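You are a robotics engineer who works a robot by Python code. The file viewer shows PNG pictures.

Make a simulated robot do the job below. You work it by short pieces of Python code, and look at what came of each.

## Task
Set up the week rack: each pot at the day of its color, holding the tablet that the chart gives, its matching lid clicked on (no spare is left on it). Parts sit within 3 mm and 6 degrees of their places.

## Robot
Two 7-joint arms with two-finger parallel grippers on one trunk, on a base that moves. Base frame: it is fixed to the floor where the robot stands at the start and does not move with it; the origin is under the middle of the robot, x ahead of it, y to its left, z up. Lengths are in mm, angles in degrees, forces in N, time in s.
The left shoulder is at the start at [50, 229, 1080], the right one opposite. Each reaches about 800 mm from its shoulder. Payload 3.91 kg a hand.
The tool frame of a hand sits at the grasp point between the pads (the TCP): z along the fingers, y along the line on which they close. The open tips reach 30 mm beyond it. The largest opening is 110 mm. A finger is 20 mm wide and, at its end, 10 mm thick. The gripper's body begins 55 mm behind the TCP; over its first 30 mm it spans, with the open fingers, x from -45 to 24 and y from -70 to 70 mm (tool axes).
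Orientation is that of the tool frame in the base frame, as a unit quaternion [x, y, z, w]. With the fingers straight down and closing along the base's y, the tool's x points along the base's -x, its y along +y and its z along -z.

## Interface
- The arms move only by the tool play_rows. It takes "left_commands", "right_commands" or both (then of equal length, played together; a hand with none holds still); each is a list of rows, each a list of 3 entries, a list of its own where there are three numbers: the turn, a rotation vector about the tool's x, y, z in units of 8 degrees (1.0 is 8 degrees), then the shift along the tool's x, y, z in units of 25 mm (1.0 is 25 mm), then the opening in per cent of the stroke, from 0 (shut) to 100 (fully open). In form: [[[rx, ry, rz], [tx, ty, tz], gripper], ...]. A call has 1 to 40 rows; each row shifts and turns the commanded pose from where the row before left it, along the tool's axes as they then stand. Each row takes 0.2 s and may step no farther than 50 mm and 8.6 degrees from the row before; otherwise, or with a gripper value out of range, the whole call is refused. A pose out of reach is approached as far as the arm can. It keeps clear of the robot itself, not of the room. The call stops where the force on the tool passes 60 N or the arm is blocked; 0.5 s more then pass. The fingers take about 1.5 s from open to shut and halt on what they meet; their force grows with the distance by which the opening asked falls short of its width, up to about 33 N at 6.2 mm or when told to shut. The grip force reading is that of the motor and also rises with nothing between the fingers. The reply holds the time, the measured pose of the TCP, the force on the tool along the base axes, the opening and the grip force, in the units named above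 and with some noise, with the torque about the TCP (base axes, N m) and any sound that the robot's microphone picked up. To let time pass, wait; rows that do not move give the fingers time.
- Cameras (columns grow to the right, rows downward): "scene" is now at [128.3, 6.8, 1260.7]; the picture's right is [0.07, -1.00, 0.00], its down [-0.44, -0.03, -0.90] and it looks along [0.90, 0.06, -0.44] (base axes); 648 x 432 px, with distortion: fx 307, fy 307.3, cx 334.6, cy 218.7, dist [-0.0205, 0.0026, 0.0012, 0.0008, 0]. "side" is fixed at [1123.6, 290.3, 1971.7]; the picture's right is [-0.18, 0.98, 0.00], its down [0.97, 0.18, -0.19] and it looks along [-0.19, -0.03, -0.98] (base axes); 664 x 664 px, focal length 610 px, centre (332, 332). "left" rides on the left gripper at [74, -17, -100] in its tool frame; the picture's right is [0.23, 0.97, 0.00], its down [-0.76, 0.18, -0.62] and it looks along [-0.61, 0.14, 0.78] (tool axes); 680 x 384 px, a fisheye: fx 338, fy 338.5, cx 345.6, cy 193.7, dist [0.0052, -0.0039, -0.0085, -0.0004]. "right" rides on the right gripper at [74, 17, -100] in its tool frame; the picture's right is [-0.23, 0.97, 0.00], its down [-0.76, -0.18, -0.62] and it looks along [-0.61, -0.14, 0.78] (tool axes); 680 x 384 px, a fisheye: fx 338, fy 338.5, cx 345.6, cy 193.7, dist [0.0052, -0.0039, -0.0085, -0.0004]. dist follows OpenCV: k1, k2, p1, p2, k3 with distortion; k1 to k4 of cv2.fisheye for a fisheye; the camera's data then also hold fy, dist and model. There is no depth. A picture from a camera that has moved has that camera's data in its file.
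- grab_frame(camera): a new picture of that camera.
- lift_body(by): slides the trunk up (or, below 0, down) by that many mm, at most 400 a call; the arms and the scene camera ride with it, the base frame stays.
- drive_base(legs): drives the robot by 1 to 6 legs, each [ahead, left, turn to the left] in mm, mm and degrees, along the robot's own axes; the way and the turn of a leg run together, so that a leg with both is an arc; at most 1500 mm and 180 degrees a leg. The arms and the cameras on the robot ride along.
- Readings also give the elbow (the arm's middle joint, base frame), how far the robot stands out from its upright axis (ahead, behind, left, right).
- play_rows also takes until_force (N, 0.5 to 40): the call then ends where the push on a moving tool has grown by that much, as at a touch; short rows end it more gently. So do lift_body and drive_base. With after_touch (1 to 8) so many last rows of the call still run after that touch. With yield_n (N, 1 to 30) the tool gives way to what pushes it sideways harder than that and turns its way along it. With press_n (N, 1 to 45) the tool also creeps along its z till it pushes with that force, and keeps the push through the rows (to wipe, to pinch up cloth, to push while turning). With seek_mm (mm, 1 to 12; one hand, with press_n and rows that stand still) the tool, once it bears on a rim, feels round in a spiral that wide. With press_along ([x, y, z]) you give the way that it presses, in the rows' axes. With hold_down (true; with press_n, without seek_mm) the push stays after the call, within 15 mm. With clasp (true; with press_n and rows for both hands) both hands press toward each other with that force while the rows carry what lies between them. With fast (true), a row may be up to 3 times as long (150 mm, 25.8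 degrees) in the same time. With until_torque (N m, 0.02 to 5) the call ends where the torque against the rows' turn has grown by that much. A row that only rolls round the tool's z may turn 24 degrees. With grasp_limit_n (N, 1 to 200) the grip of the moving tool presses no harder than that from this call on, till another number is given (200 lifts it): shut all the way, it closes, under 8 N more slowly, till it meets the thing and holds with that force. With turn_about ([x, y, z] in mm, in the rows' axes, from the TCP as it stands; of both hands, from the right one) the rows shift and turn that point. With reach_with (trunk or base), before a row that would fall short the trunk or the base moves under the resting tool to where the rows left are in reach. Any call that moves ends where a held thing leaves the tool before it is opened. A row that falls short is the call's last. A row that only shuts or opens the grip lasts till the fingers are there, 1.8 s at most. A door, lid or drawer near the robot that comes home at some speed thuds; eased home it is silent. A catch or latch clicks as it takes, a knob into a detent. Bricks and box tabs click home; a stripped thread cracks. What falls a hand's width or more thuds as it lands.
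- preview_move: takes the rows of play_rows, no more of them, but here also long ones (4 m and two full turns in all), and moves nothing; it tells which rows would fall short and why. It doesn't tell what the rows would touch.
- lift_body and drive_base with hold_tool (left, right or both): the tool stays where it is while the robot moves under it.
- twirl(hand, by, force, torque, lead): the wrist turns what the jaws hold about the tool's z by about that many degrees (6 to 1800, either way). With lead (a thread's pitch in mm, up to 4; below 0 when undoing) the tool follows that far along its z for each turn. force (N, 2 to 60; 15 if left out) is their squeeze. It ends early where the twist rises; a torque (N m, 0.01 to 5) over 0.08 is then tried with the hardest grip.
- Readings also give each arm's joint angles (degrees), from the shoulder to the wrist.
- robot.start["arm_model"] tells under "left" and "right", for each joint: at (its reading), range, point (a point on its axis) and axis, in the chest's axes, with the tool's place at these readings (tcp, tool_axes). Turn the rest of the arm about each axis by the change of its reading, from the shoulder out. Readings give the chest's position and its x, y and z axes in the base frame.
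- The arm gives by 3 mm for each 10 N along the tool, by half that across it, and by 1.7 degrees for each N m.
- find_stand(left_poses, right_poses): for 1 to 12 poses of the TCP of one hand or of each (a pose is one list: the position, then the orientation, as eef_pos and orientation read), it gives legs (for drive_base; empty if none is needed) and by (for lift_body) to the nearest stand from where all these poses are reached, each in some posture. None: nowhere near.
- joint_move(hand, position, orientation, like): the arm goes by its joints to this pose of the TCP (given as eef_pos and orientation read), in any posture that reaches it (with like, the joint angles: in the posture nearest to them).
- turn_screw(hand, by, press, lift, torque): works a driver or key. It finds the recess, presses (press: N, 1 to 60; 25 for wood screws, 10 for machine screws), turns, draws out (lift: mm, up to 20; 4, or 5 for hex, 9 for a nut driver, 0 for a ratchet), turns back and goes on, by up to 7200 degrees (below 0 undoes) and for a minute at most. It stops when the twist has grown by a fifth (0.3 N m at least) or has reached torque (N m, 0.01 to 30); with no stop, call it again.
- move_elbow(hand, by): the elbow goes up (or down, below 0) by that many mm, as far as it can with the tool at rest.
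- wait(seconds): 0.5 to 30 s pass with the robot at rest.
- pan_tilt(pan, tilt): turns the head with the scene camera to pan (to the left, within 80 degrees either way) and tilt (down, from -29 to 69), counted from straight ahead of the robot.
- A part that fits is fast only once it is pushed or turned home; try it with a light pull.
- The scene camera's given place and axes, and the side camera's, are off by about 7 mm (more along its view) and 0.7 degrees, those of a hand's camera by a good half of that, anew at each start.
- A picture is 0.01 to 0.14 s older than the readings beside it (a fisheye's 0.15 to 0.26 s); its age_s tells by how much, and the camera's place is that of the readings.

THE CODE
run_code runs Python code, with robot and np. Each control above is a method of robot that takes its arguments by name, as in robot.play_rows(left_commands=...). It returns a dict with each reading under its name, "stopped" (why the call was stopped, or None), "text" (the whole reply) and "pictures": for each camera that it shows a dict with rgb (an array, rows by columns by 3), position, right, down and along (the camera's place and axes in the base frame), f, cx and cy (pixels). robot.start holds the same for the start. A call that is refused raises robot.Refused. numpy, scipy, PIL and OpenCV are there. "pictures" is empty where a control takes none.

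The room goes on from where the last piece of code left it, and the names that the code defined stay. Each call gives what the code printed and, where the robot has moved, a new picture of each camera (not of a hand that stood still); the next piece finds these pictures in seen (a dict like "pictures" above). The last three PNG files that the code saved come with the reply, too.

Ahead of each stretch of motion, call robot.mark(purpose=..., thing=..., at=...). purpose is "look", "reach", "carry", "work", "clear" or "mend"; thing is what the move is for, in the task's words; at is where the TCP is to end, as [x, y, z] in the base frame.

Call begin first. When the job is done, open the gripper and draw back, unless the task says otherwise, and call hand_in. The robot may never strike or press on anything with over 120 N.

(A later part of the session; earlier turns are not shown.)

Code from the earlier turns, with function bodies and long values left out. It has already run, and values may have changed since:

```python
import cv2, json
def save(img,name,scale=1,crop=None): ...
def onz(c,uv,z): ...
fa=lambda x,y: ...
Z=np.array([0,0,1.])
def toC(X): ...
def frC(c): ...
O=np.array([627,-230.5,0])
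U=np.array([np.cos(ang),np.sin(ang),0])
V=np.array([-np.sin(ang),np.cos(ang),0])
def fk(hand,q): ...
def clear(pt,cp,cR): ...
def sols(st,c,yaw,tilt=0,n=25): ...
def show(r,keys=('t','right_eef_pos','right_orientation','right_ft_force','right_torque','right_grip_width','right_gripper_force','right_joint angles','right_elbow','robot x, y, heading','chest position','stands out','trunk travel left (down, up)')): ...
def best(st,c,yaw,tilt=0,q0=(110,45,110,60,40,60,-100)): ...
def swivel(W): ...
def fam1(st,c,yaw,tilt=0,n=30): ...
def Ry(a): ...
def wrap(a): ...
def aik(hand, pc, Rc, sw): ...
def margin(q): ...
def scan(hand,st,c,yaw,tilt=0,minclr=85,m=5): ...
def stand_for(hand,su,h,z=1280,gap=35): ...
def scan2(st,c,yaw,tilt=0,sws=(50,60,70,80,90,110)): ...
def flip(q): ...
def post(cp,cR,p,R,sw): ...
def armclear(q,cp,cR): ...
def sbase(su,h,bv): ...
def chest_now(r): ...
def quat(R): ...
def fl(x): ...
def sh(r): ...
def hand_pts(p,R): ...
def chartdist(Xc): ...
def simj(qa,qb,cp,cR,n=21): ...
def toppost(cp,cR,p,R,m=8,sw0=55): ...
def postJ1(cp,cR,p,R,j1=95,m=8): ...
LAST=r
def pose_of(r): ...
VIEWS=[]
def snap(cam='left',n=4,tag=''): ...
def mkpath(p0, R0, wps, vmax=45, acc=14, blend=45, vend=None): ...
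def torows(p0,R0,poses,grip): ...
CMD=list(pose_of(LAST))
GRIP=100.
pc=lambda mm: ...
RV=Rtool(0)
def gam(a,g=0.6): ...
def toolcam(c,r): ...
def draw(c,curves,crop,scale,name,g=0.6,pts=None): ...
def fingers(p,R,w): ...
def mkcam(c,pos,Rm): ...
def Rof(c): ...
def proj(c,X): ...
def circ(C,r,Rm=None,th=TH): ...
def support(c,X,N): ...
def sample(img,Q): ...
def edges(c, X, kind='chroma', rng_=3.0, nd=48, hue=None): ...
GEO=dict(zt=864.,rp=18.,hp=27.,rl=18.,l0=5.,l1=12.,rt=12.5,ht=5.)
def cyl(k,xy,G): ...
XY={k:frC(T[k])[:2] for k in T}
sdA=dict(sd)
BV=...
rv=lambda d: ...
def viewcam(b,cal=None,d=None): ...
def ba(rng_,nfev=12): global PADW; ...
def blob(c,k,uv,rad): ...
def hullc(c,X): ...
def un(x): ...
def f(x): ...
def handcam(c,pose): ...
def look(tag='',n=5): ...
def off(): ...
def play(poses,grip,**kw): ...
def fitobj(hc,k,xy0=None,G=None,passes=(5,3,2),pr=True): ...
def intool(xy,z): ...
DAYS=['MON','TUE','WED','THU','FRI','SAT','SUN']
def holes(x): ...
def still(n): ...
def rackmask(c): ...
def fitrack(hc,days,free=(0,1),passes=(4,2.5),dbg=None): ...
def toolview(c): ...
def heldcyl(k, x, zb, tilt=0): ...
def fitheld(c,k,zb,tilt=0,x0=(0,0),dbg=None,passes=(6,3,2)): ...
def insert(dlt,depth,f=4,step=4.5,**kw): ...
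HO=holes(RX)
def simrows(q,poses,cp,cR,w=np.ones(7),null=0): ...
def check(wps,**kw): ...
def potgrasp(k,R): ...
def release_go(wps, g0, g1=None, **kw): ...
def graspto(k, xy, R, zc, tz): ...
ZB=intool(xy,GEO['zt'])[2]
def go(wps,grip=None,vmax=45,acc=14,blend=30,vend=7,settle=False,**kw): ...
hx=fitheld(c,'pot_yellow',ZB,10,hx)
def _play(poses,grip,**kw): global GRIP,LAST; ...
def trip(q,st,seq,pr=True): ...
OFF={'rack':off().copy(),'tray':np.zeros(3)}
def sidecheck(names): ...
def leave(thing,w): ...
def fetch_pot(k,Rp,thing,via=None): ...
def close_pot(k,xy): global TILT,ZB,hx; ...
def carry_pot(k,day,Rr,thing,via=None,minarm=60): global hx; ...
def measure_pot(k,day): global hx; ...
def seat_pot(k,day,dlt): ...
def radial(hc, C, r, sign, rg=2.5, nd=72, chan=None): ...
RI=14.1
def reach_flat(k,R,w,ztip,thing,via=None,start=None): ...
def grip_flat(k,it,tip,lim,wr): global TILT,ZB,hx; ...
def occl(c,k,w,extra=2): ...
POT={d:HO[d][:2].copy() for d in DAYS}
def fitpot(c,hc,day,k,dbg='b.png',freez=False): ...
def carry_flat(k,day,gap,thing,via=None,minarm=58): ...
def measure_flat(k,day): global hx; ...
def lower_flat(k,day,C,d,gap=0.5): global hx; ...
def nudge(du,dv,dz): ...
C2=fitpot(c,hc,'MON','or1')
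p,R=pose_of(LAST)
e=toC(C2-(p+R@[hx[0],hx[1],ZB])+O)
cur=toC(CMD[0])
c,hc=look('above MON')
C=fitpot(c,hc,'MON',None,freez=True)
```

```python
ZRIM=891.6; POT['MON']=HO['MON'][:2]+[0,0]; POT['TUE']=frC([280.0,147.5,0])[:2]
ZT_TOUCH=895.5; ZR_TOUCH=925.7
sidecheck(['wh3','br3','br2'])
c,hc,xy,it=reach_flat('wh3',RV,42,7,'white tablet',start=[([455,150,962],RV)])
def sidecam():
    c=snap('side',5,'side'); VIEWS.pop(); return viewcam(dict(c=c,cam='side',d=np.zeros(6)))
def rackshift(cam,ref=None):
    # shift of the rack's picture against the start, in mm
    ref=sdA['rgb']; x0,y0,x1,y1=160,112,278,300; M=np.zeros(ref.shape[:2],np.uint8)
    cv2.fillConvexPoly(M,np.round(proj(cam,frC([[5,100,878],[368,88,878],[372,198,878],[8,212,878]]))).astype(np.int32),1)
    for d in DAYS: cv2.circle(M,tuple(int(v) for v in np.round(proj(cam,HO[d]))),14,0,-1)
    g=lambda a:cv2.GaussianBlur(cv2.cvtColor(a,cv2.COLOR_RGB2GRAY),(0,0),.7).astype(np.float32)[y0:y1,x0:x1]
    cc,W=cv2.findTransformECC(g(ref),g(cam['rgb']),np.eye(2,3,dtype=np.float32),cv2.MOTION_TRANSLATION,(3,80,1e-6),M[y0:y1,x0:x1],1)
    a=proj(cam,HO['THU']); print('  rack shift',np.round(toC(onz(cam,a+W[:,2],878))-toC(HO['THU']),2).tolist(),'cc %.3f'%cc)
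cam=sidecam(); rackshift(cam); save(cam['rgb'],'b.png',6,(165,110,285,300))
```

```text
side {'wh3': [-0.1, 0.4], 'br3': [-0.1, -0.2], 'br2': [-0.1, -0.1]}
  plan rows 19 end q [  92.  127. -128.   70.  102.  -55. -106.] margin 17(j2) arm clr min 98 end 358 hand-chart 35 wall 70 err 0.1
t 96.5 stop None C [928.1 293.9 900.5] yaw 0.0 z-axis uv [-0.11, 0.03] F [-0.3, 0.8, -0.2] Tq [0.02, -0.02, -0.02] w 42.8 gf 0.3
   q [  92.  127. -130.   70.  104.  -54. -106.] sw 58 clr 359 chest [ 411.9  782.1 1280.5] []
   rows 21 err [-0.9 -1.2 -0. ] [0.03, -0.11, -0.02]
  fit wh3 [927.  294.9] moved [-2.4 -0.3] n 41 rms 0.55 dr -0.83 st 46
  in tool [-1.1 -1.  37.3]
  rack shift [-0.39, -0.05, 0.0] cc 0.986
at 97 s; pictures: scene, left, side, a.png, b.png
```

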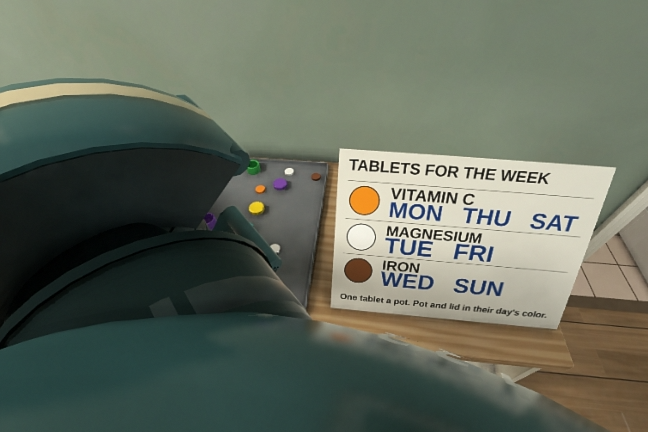

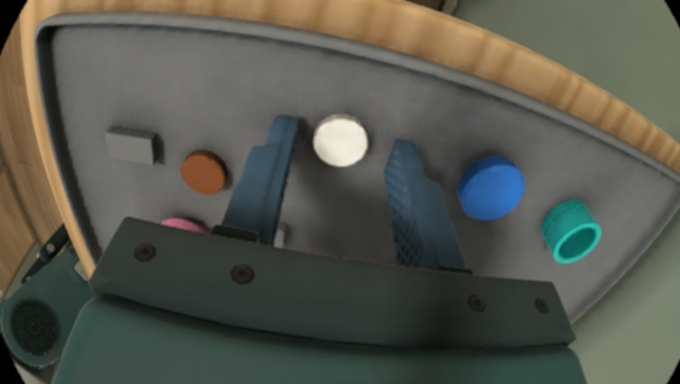

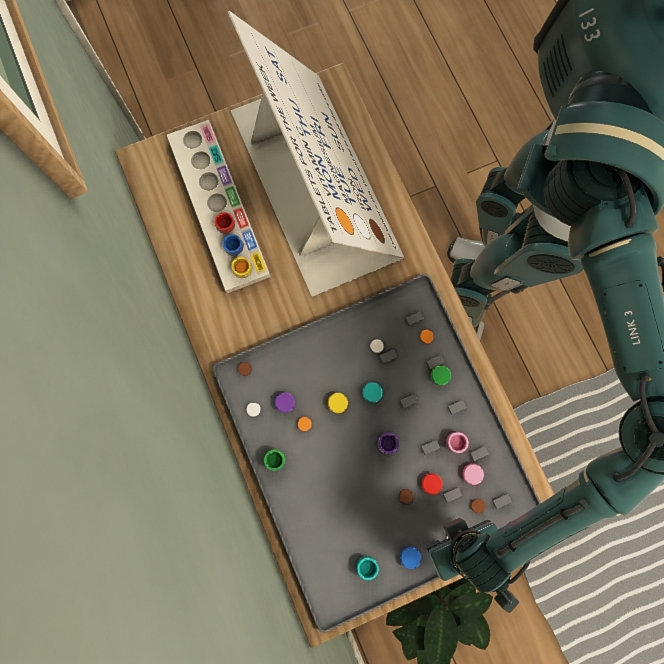

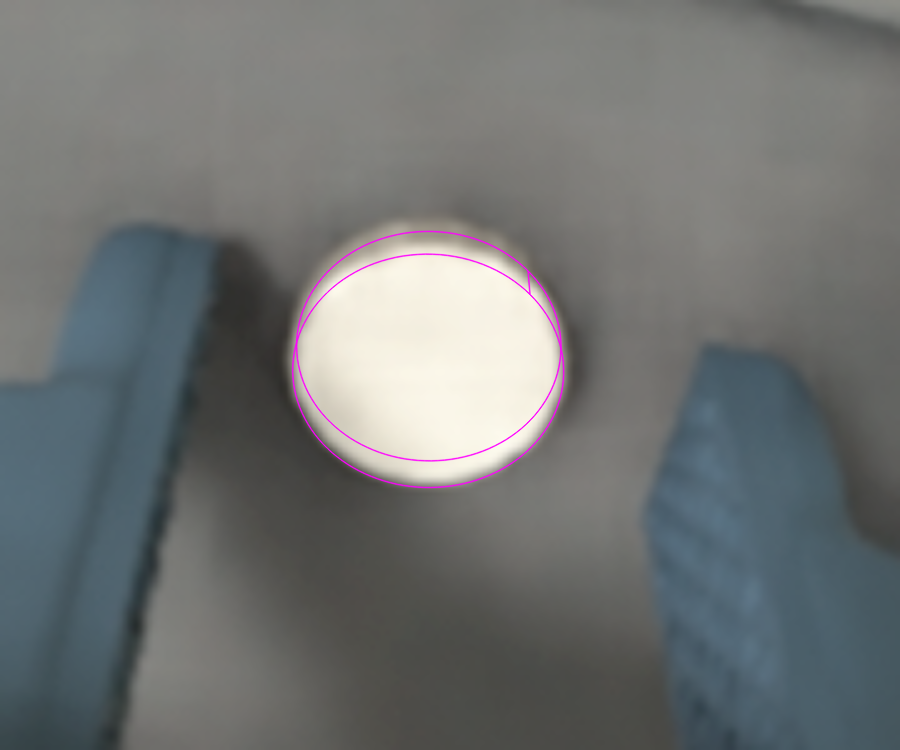

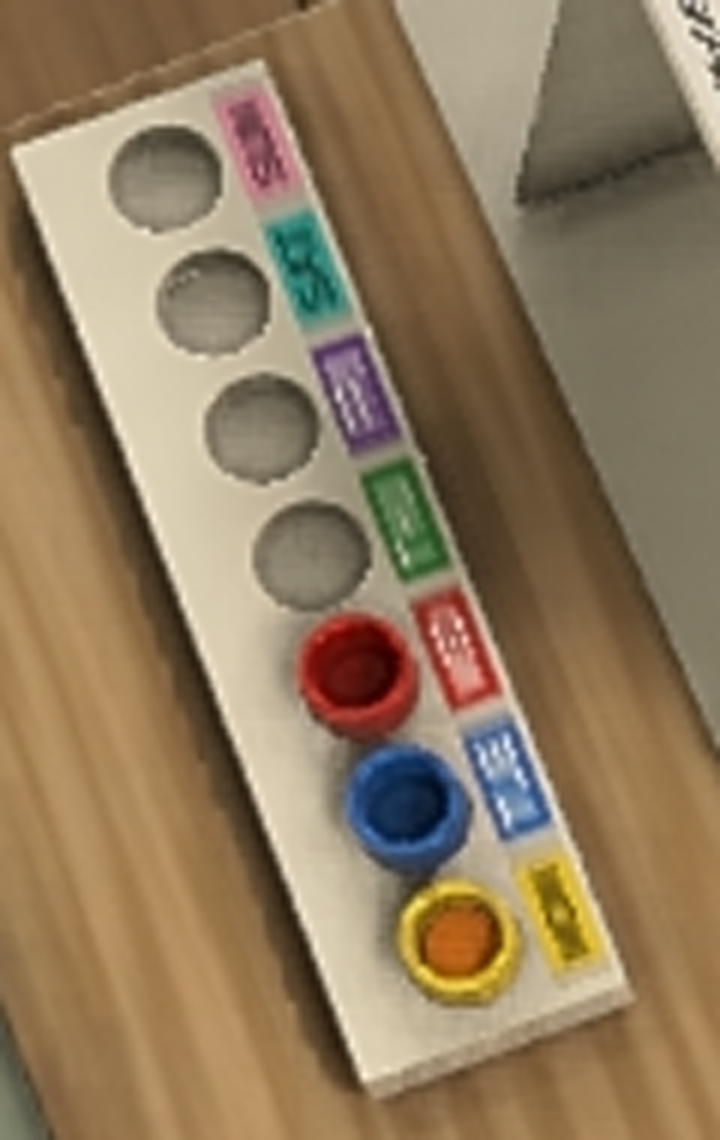

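```python
_cyl=cyl; _heldcyl=heldcyl
def cyl(k,xy,G): X=_cyl(k,xy,G); return X[len(X)//2:] if k[:2]=='wh' else X
def heldcyl(k,x,zb,tilt=0): X=_heldcyl(k,x,zb,tilt); return X[len(X)//2:] if k[:2]=='wh' else X
def occl(c,k,w,extra=2):
    tv=toolview(c); M=np.zeros(c['rgb'].shape[:2],np.uint8)
    hull=lambda X: cv2.fillConvexPoly(M,cv2.convexHull(np.round(proj(tv,X)).astype(np.int32)),1)
    if k: hull(_heldcyl(k,hx,ZB))
    for s in(-1,1):
        hull(np.array([[x,s*(w/2+y),z] for x in(-10,10) for y in(0,10.5) for z in(30.5,10,-10)]))
        hull(np.array([[x,s*(w/2+y),z] for x in(-10,10) for y in(0,16) for z in(12,-10,-40)]))
    M[250:]=1
    return cv2.dilate(M,cv2.getStructuringElement(cv2.MORPH_ELLIPSE,(2*extra+1,2*extra+1)))>0
xy=fitobj(hc,'wh3'); it=intool(xy,GEO['zt']); print(it)
TIP_T=ZT_TOUCH+0.8-30-GEO['zt']
c,hc=grip_flat('wh3',it,TIP_T,10,(22,26))
assert LAST['left_ft_force'][2]<6
c,hc,C,d=carry_flat('wh3','TUE',8,'white tablet')
```

```text
fit wh3 [927.8 295.1] moved [-1.5 -0.1] n 48 rms 0.31 dr 0.17 st 46
[-0.3 -1.2 37.3]
t 98.8 stop None C [928.5 295.9 895.2] yaw 0.0 z-axis uv [-0.11, 0.03] F [-0.4, 0.0, -0.2] Tq [0.03, 0.02, -0.01] w 24.0 gf 8.7
   q [  93.  126. -131.   69.  104.  -54. -106.] sw 58 clr 359 chest [ 411.9  782.1 1280.5] []
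   rows 3 err [-0.3 -0.5 -1.1] [0.03, -0.11, -0.02]
  held wh3 [-0.96, 0.26] dr 0.25 rms 0.28 n 42 st 31
  ZB 32.0
  plan rows 21 end q [ 76.  46. -98.  66.  88. -69. -24.] margin 17(j2) arm clr min 74 end 74 hand-chart 36 wall 71 err 0.1
t 103.7 stop None C [281.3 148.2 930. ] yaw 0.0 z-axis uv [-0.11, 0.03] F [0.4, -0.7, 0.7] Tq [-0.05, 0.02, -0.02] w 24.0 gf 9.2
   q [ 76.  46. -97.  67.  88. -70. -24.] sw 81 clr 77 chest [ 411.9  782.1 1280.2] []
   rows 23 err [ 1.3 -1.5 -1.3] [0.03, -0.11, -0.02]
  held wh3 [-0.98, -0.13] dr 0.38 rms 0.50 n 26 st 25
  slip [-0.  -0.4]
  pot TUE [279.61, 147.61, 891.6] vs hole [-1.   0.1] [(20, 0.01, 0.14), (6, -0.24, 0.04)]
  pot-part [-0.67, -0.77, -6.45]
at 104 s; pictures: scene, left, side, a.png, b.png
```

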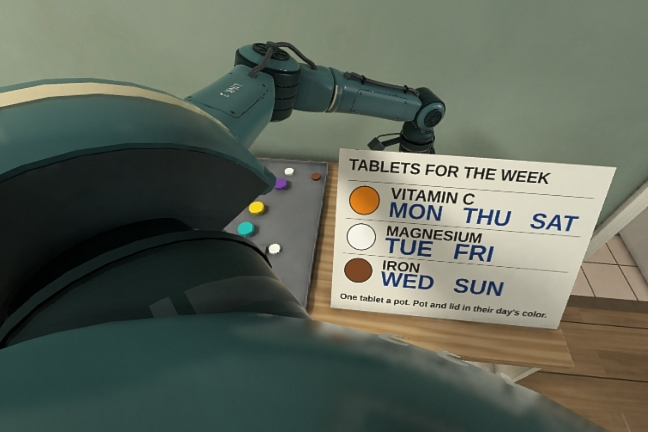

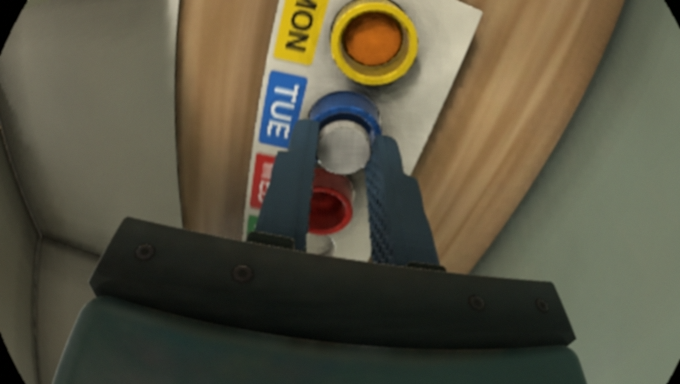

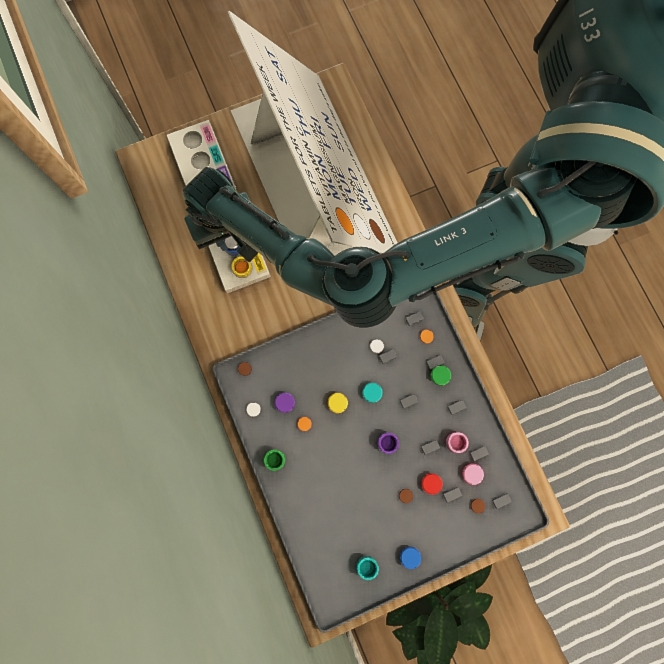

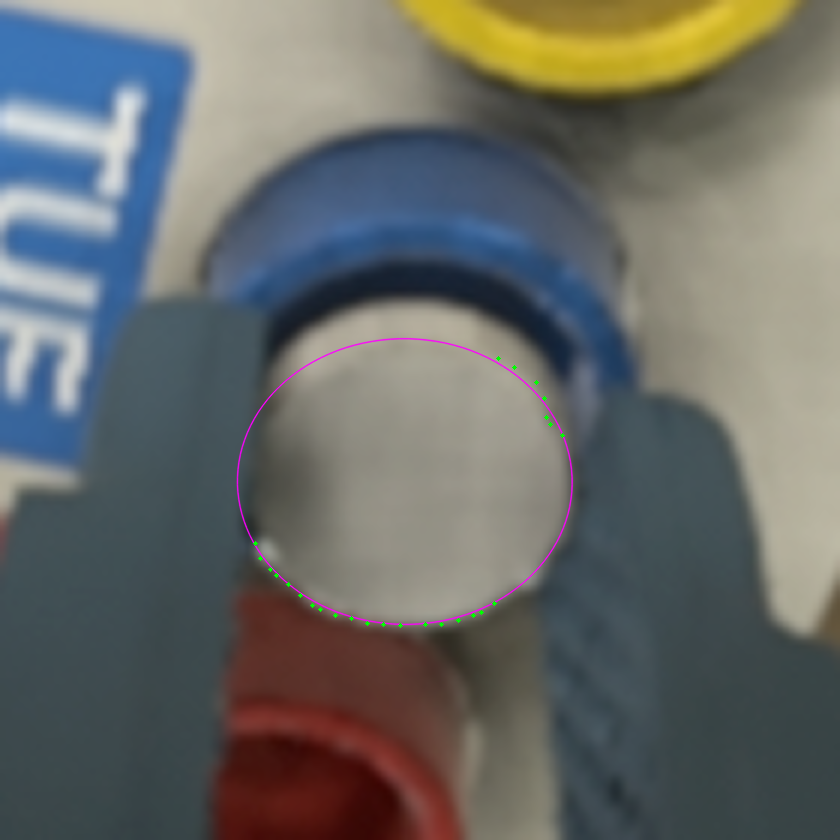

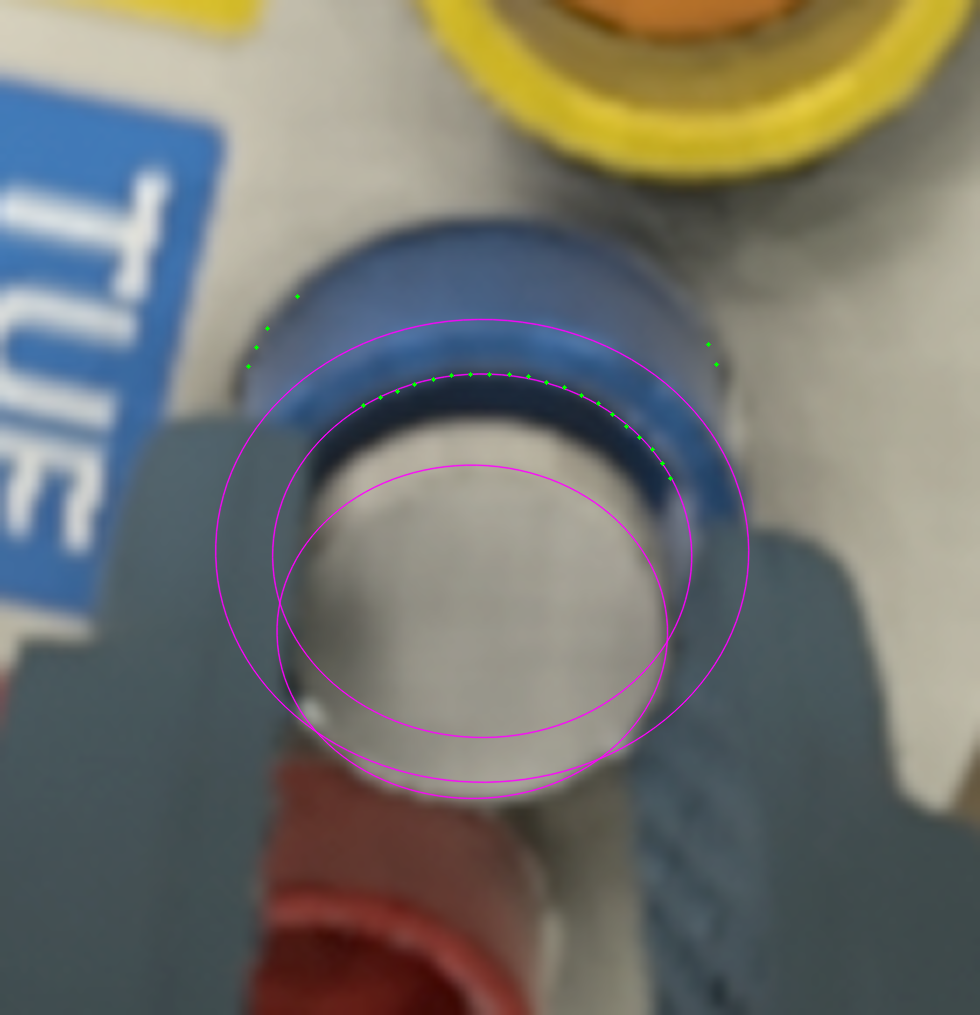

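```python
heldcyl=_heldcyl
hx=fitheld(c,'wh3',ZB,0,(0,0),dbg='a.png',passes=(3,2)); hx[1]=0.15
p,R=pose_of(LAST); d=C-(p+R@[hx[0],hx[1],ZB]); print(toC(d+O))
def drop_tablet(k,day,C,d,thing,tol=0.85):
    POT[day]=C[:2]
    c,hc,e=lower_flat(k,day,C,d,gap=ZR_TOUCH+1.2-ZB-ZRIM)
    C2=fitpot(c,hc,day,k); p,R=pose_of(LAST); e2=C2-(p+R@[hx[0],hx[1],ZB]); print('  by picture',np.round(toC(e2+O),2).tolist())
    if np.linalg.norm(e2[:2])>tol: print('  NOT RELEASED'); return False,e2
    leave(thing,40); c,hc=look(k+' dropped'); draw(hc,[],(275,60,415,205),6,'c.png',g=.7); return True,e2
ok,e2=drop_tablet('wh3','TUE',C,d,'white tablet')
```

```text
held wh3 [-0.72, 0.05] dr 0.79 rms 0.25 n 39 st 29
[-0.9 -0.5 -6.4]
t 104.8 stop None C [280.3 147.6 927.3] yaw 0.0 z-axis uv [-0.11, 0.03] F [0.6, 0.3, -0.4] Tq [0.0, 0.0, -0.01] w 24.0 gf 9.3
   q [ 75.  46. -97.  66.  88. -70. -24.] sw 81 clr 75 chest [ 411.9  782.1 1280.2] []
   rows 5 err [ 1.2 -1.6 -0.9] [0.03, -0.11, -0.02]
   >> ['left_mean force: [0.14, 0.4, 0.21]']
  by reading [0.1, 0.15, -3.75]
  pot TUE [279.82, 146.9, 891.6] vs hole [-0.8 -0.6] [(20, 0.01, 0.24), (9, -0.2, 0.08)]
  by picture [0.32, -0.56, -3.75]
t 105.6 stop None C [280.3 147.6 927.4] yaw 0.0 z-axis uv [-0.11, 0.03] F [0.0, 0.0, 0.4] Tq [0.03, 0.01, 0.01] w 40.1 gf 0.1
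   q [ 75.  46. -97.  66.  88. -70. -24.] sw 81 clr 75 chest [ 411.9  782.1 1280.2] []
   rows 1 err [ 1.2 -1.6 -0.8] [0.03, -0.11, -0.02]
   >> ['left_mean force: [0.34, 0.12, 0.09]']
at 106 s; pictures: scene, left, side, a.png, b.png, c.png
```

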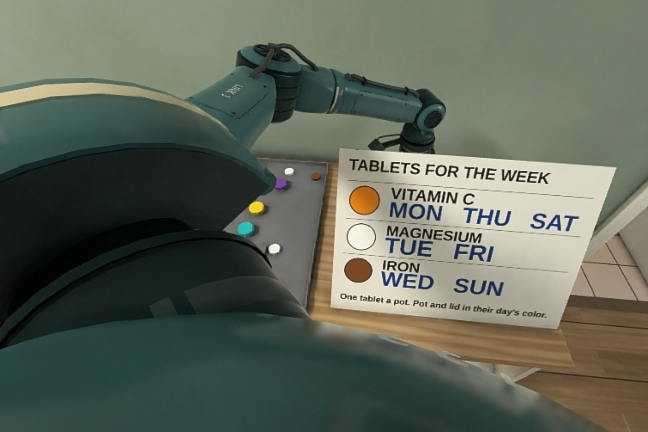

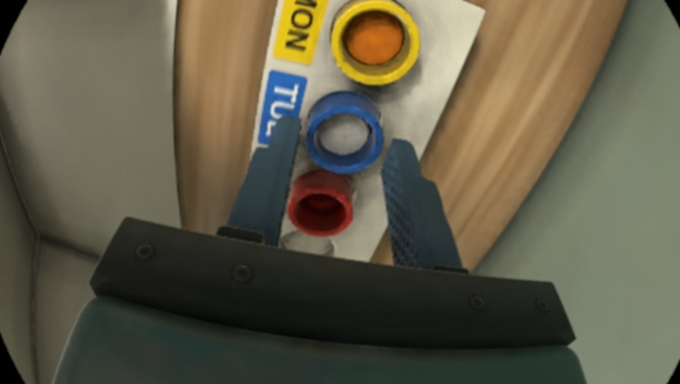

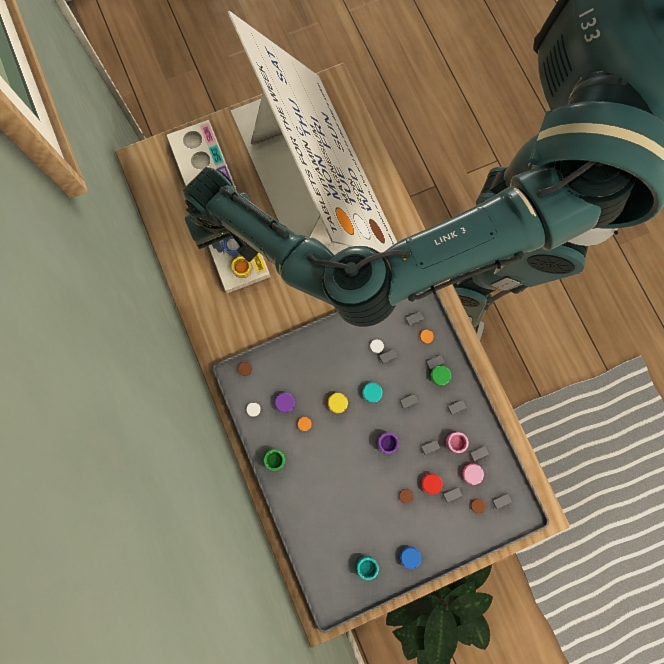

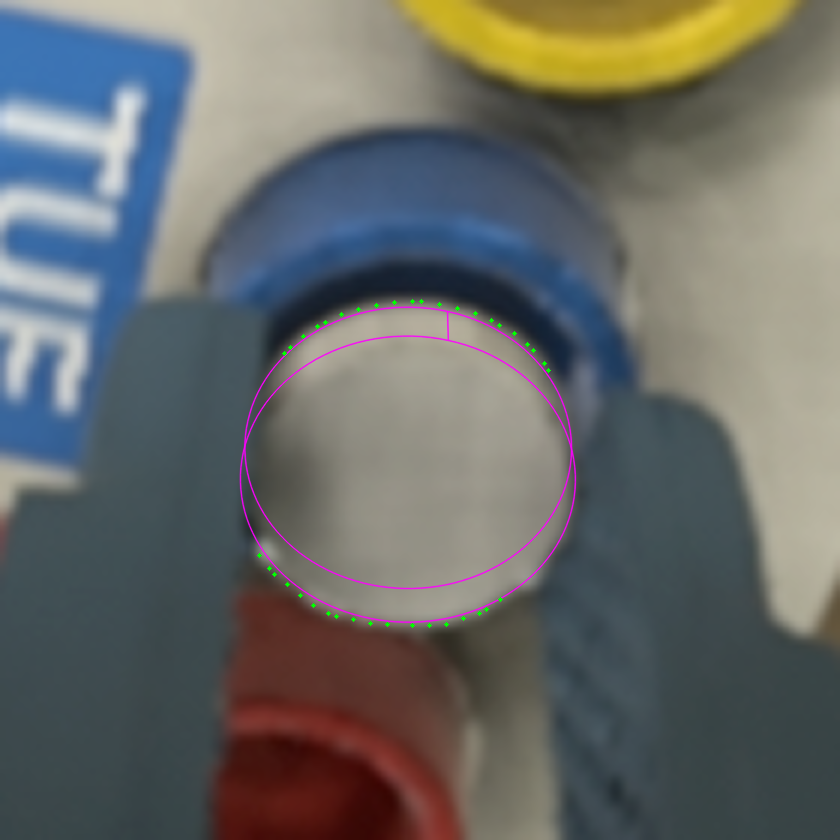

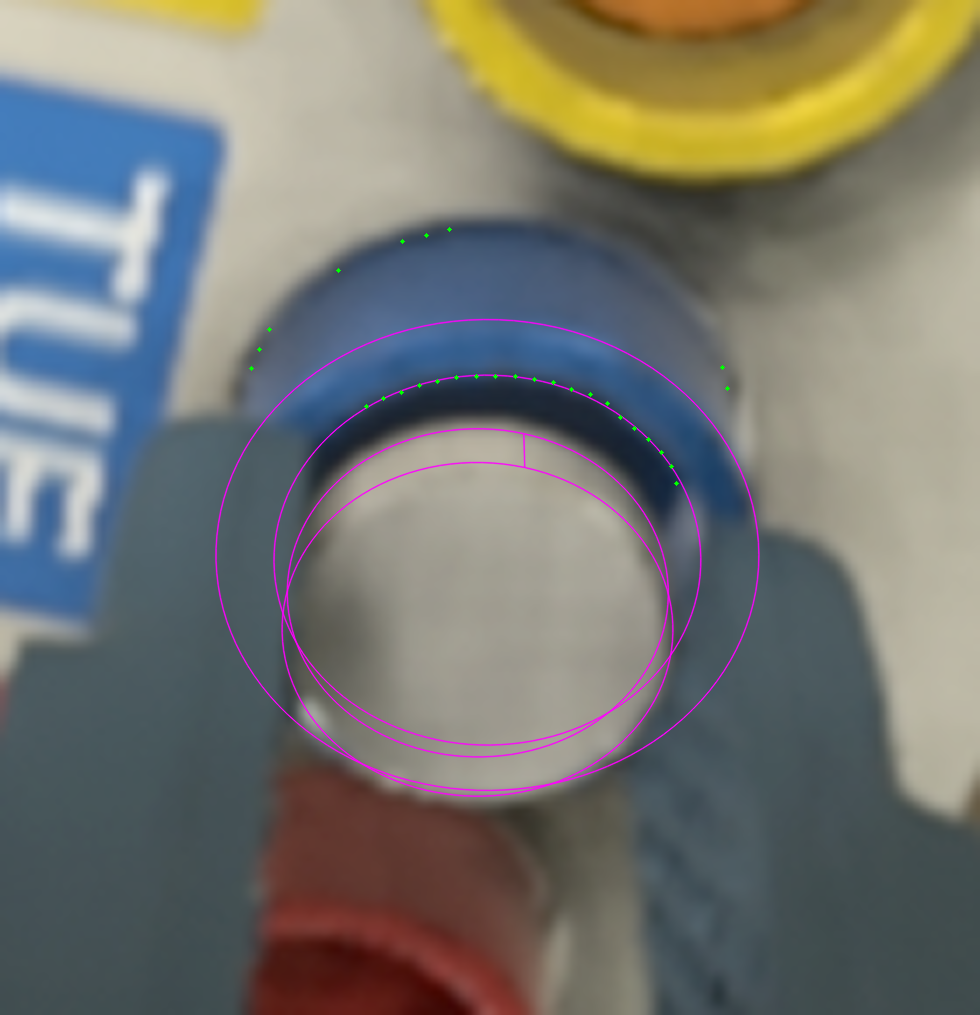

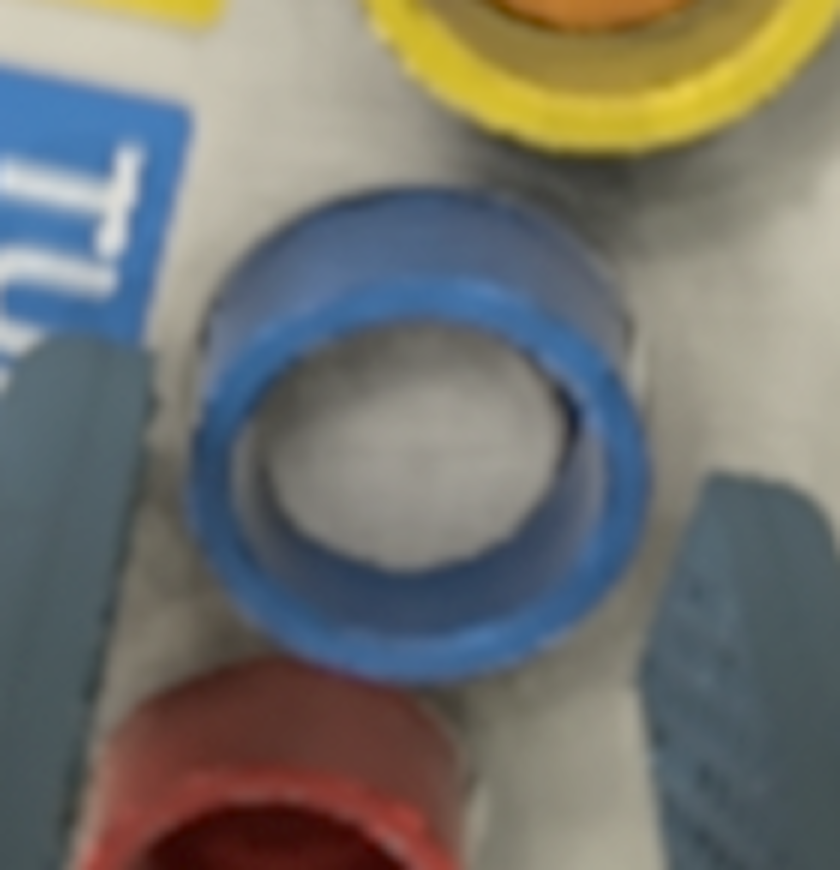

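```python
sdc=viewcam(BV[0]); BL=[toC(onz(sdc,fa(*a),869))[:2] for a in [(643,175),(564,289),(707,306),(627,423),(771,441),(692,563),(838,581),(759,704),(906,723)]]; print(np.array(BL))
robot.mark(purpose='reach',thing='brown tablet',at=fl(np.r_[XY['br3'],896]))
r=robot.move_elbow(hand='left',by=50); LAST=r; sh(r); print(toC(pose_of(r)[0])-toC(CMD[0]),r['left_elbow'],r['text'].split('\n')[-1])
c,hc,xy,it=reach_flat('br3',RV,39,7,'brown tablet')
```

```text
[[544.4 402.4]
 [589.6 327.3]
 [634.5 403.1]
 [679.4 327.7]
 [724.4 402.7]
 [770.4 327.6]
 [815.1 402.7]
 [859.8 328.3]
 [904.5 402.6]]
t 106.9 stop None C [280.6 147.7 927.5] yaw 0.0 z-axis uv [-0.22, 0.07] F [-0.2, 0.5, -1.1] Tq [0.03, 0.0, 0.01] w 40.1 gf 0.0
   q [  89.   42. -124.   66.  106.  -58.  -26.] sw 60 clr 96 chest [ 411.4  781.7 1281.6] []
[ 1.5 -1.5 -0.7] [894.4, 280.9, 1268.0] stops so far: 1
  plan rows 21 end q [ 101.  147. -122.   89.   80.  -65.  -98.] margin 0(j2) arm clr min 103 end 359 hand-chart 31 wall 71 err 0.1
t 111.6 stop None C [896.8 361.2 902.6] yaw -0.1 z-axis uv [0.1, 0.33] F [-0.5, -1.5, 9.4] Tq [0.22, 0.12, 0.0] w 39.5 gf 0.0
   q [  82.  136. -129.   89.   99.  -47.  -98.] sw 51 clr 360 chest [ 410.9  783.4 1280.5] []
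   rows 23 err [ 0.4 -1.   2.3] [0.33, 0.1, 0.09]
  fit br3 [894.9 360. ] moved [-0.7 -0.9] n 47 rms 0.49 dr -0.16 st 11
  in tool [-2.   1.4 39.3]
at 112 s; pictures: scene, left, side, a.png
```

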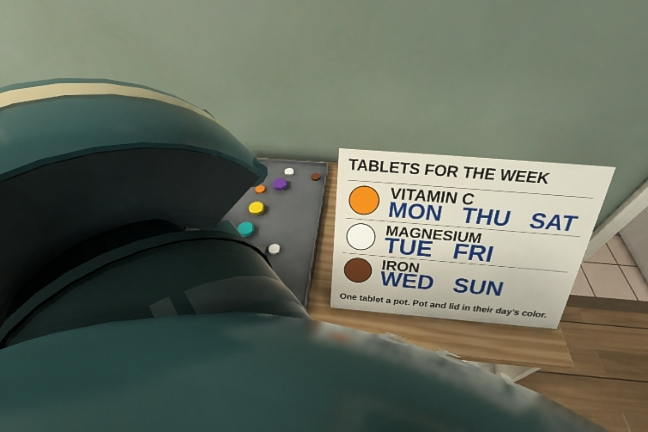

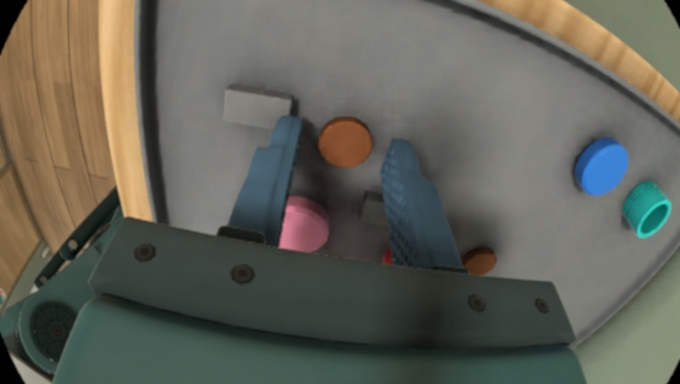

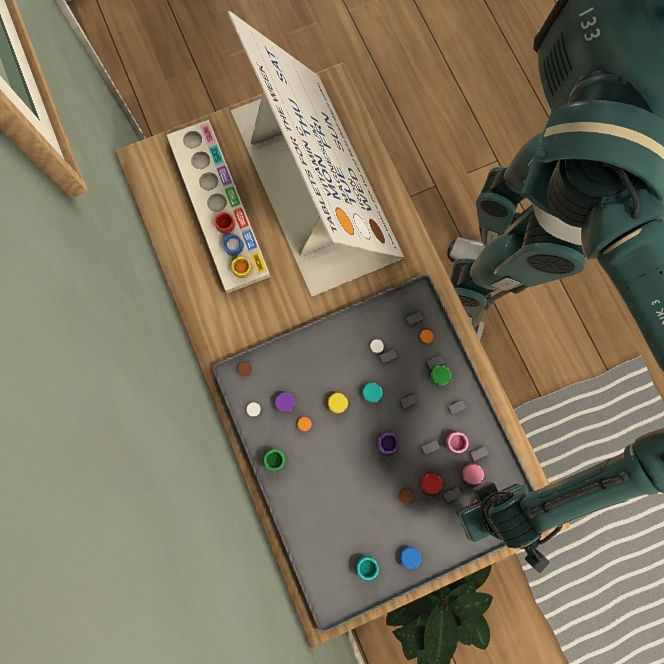

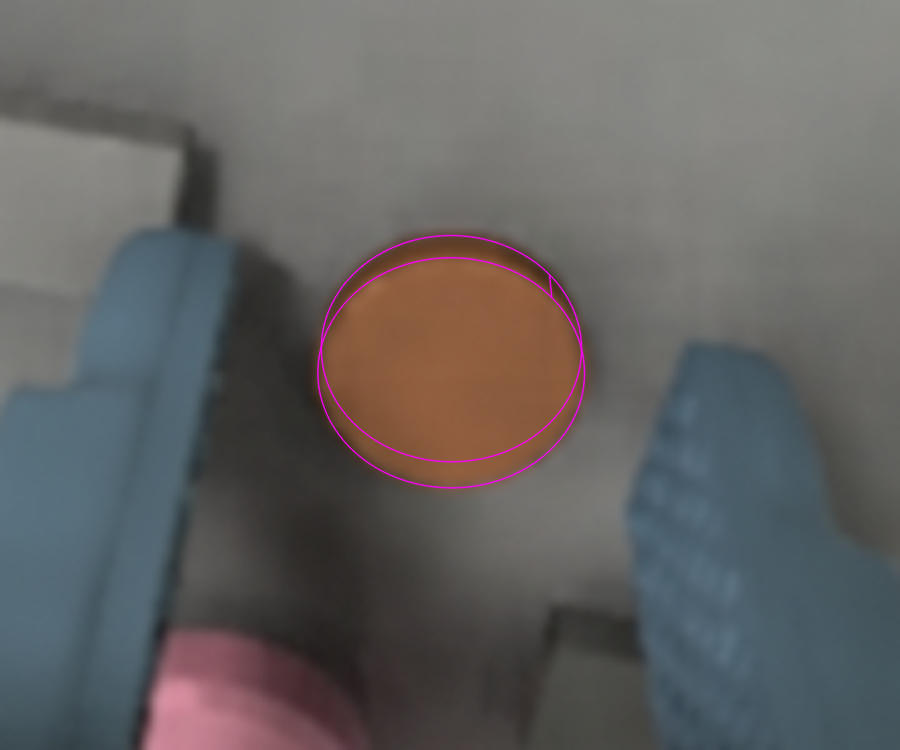

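```python
print(toC(onz(hc,[(291.5,99.6),(289.5,115)],870.3)))
robot.mark(purpose='mend',thing='brown tablet',at=fl(np.r_[xy,896]))
d=CMD[1]@np.array([it[0],it[1]+0.8,0]); p0=CMD[0].copy()
r=play([(p0+[0,0,5],CMD[1]),(p0+d+[0,0,5],CMD[1]),(p0+d+[0,0,4],CMD[1]),(p0+d+[0,0,1],CMD[1]),(p0+d+[0,0,1],CMD[1]),(p0+d+[0,0,1],CMD[1])],[GRIP,pc(31),pc(31),pc(31),pc(31),pc(31)])
c,hc=look('at br3 b'); xy=fitobj(hc,'br3'); it=intool(xy,GEO['zt']); print(it); draw(hc,[cyl('br3',xy,GEO)],(255,70,435,220),5,'a.png',g=.8)
```

```text
[[913.  387.5 870.3]
 [905.6 387.2 870.3]]
t 113.4 stop None C [894.9 358.3 898.3] yaw -0.1 z-axis uv [0.12, -0.4] F [-0.2, 0.2, 0.4] Tq [0.01, -0.02, 0.01] w 30.9 gf 0.2
   q [  82.  136. -129.   89.   98.  -46.  -97.] sw 51 clr 360 chest [ 411.9  782.2 1281.5] []
   rows 6 err [ 0.5 -1.7 -3. ] [-0.4, 0.12, 0.09]
   >> ['left_mean force: [0.02, 0.06, -0.24]']
  fit br3 [895.  360.4] moved [-0.5 -0.5] n 44 rms 0.56 dr -0.22 st 9
[ 0.  -2.4 35. ]
at 113 s; pictures: scene, left, side, a.png
```

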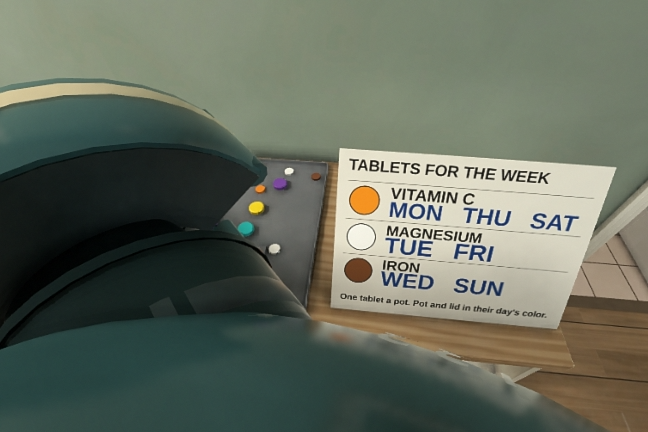

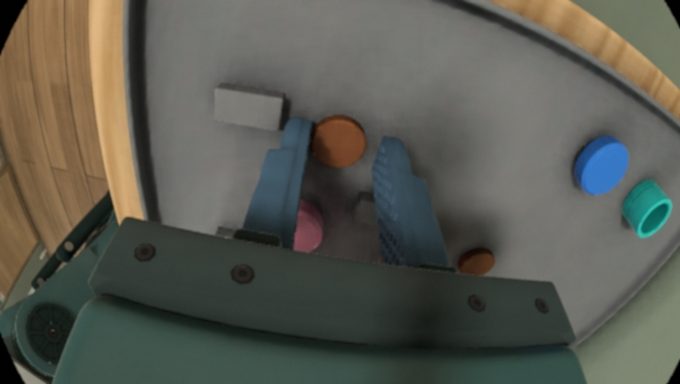

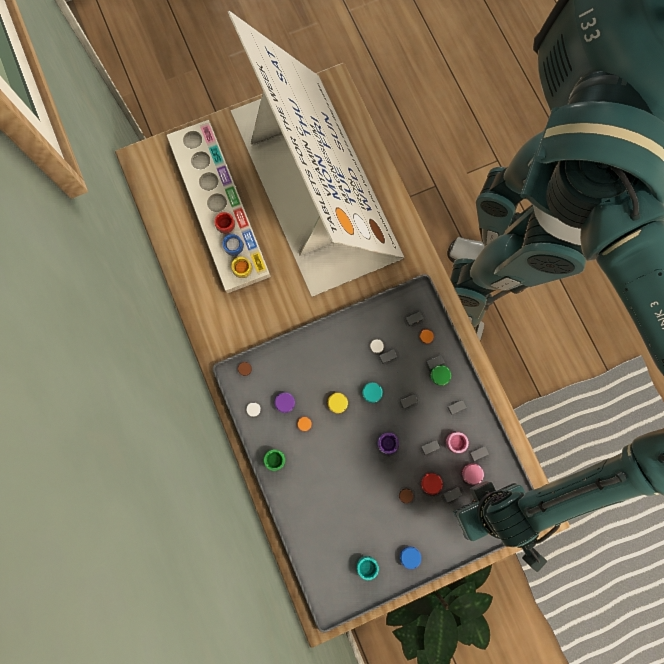

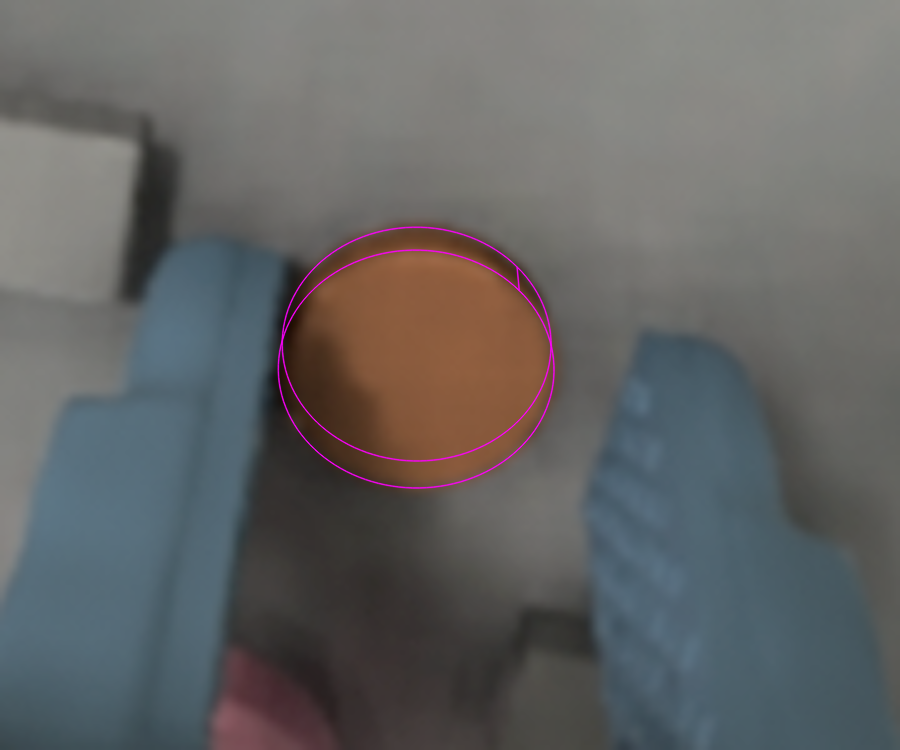

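```python
OFF['tray']=off().copy()*[1,1,.6]
c,hc=grip_flat('br3',it*[1,.4,1],TIP_T-0.2,10,(22,26)); hx[1]=0.15
assert LAST['left_ft_force'][2]<6
_measure_flat=measure_flat
def measure_flat(k,day):
    global hx
    OFF['rack']=off().copy(); c,hc=look('%s over %s'%(k,day)); old=hx.copy(); new=fitheld(c,k,ZB,0,hx,dbg='a.png',passes=(3,2)); print('  slip',new-old)
    hx=np.array([new[0] if k[:2]=='wh' else (old[0]+new[0])/2 if abs(new[0]-old[0])<.6 else old[0],0.15])
    C=fitpot(c,hc,day,k); p,R=pose_of(LAST); d=C-(p+R@[hx[0],hx[1],ZB]); print('  pot-part',np.round(toC(d+O),2).tolist())
    return c,hc,C,d
c,hc,C,d=carry_flat('br3','WED',9,'brown tablet')
```

```text
t 114.6 stop None C [894.2 359.7 897.8] yaw -0.1 z-axis uv [0.12, -0.4] F [0.0, 0.2, 0.7] Tq [0.03, 0.02, -0.01] w 23.8 gf 8.6
   q [  83.  136. -129.   89.   98.  -46.  -97.] sw 51 clr 360 chest [ 411.9  782.2 1281.5] []
   rows 3 err [-0.2 -1.2 -1.3] [-0.4, 0.12, 0.09]
  held br3 [-0.4, -0.08] dr -0.29 rms 0.58 n 37 st 7
  ZB 34.6
  plan rows 22 end q [ 74.  37. -94.  57.  87. -72. -25.] margin 8(j2) arm clr min 66 end 66 hand-chart 36 wall 71 err 0.1
t 119.5 stop None C [233.7 147.7 935.2] yaw -0.1 z-axis uv [0.12, -0.4] F [-0.4, 0.1, -0.2] Tq [0.02, 0.01, -0.03] w 23.8 gf 8.8
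   q [ 75.  38. -93.  58.  86. -74. -24.] sw 85 clr 69 chest [ 410.4  782.4 1276.5] []
   rows 24 err [ 1.1 -3.1 -1.2] [-0.4, 0.12, 0.09]
  held br3 [-0.13, -0.73] dr -0.14 rms 0.95 n 30 st 1
  slip [ 0.3 -0.9]
  pot WED [232.75, 149.01, 891.6] vs hole [-0.8 -0.2] [(23, 0.0, 0.16), (13, -0.13, 0.15)]
  pot-part [-0.8, 1.66, -9.05]
at 120 s; pictures: scene, left, side, a.png, b.png
```

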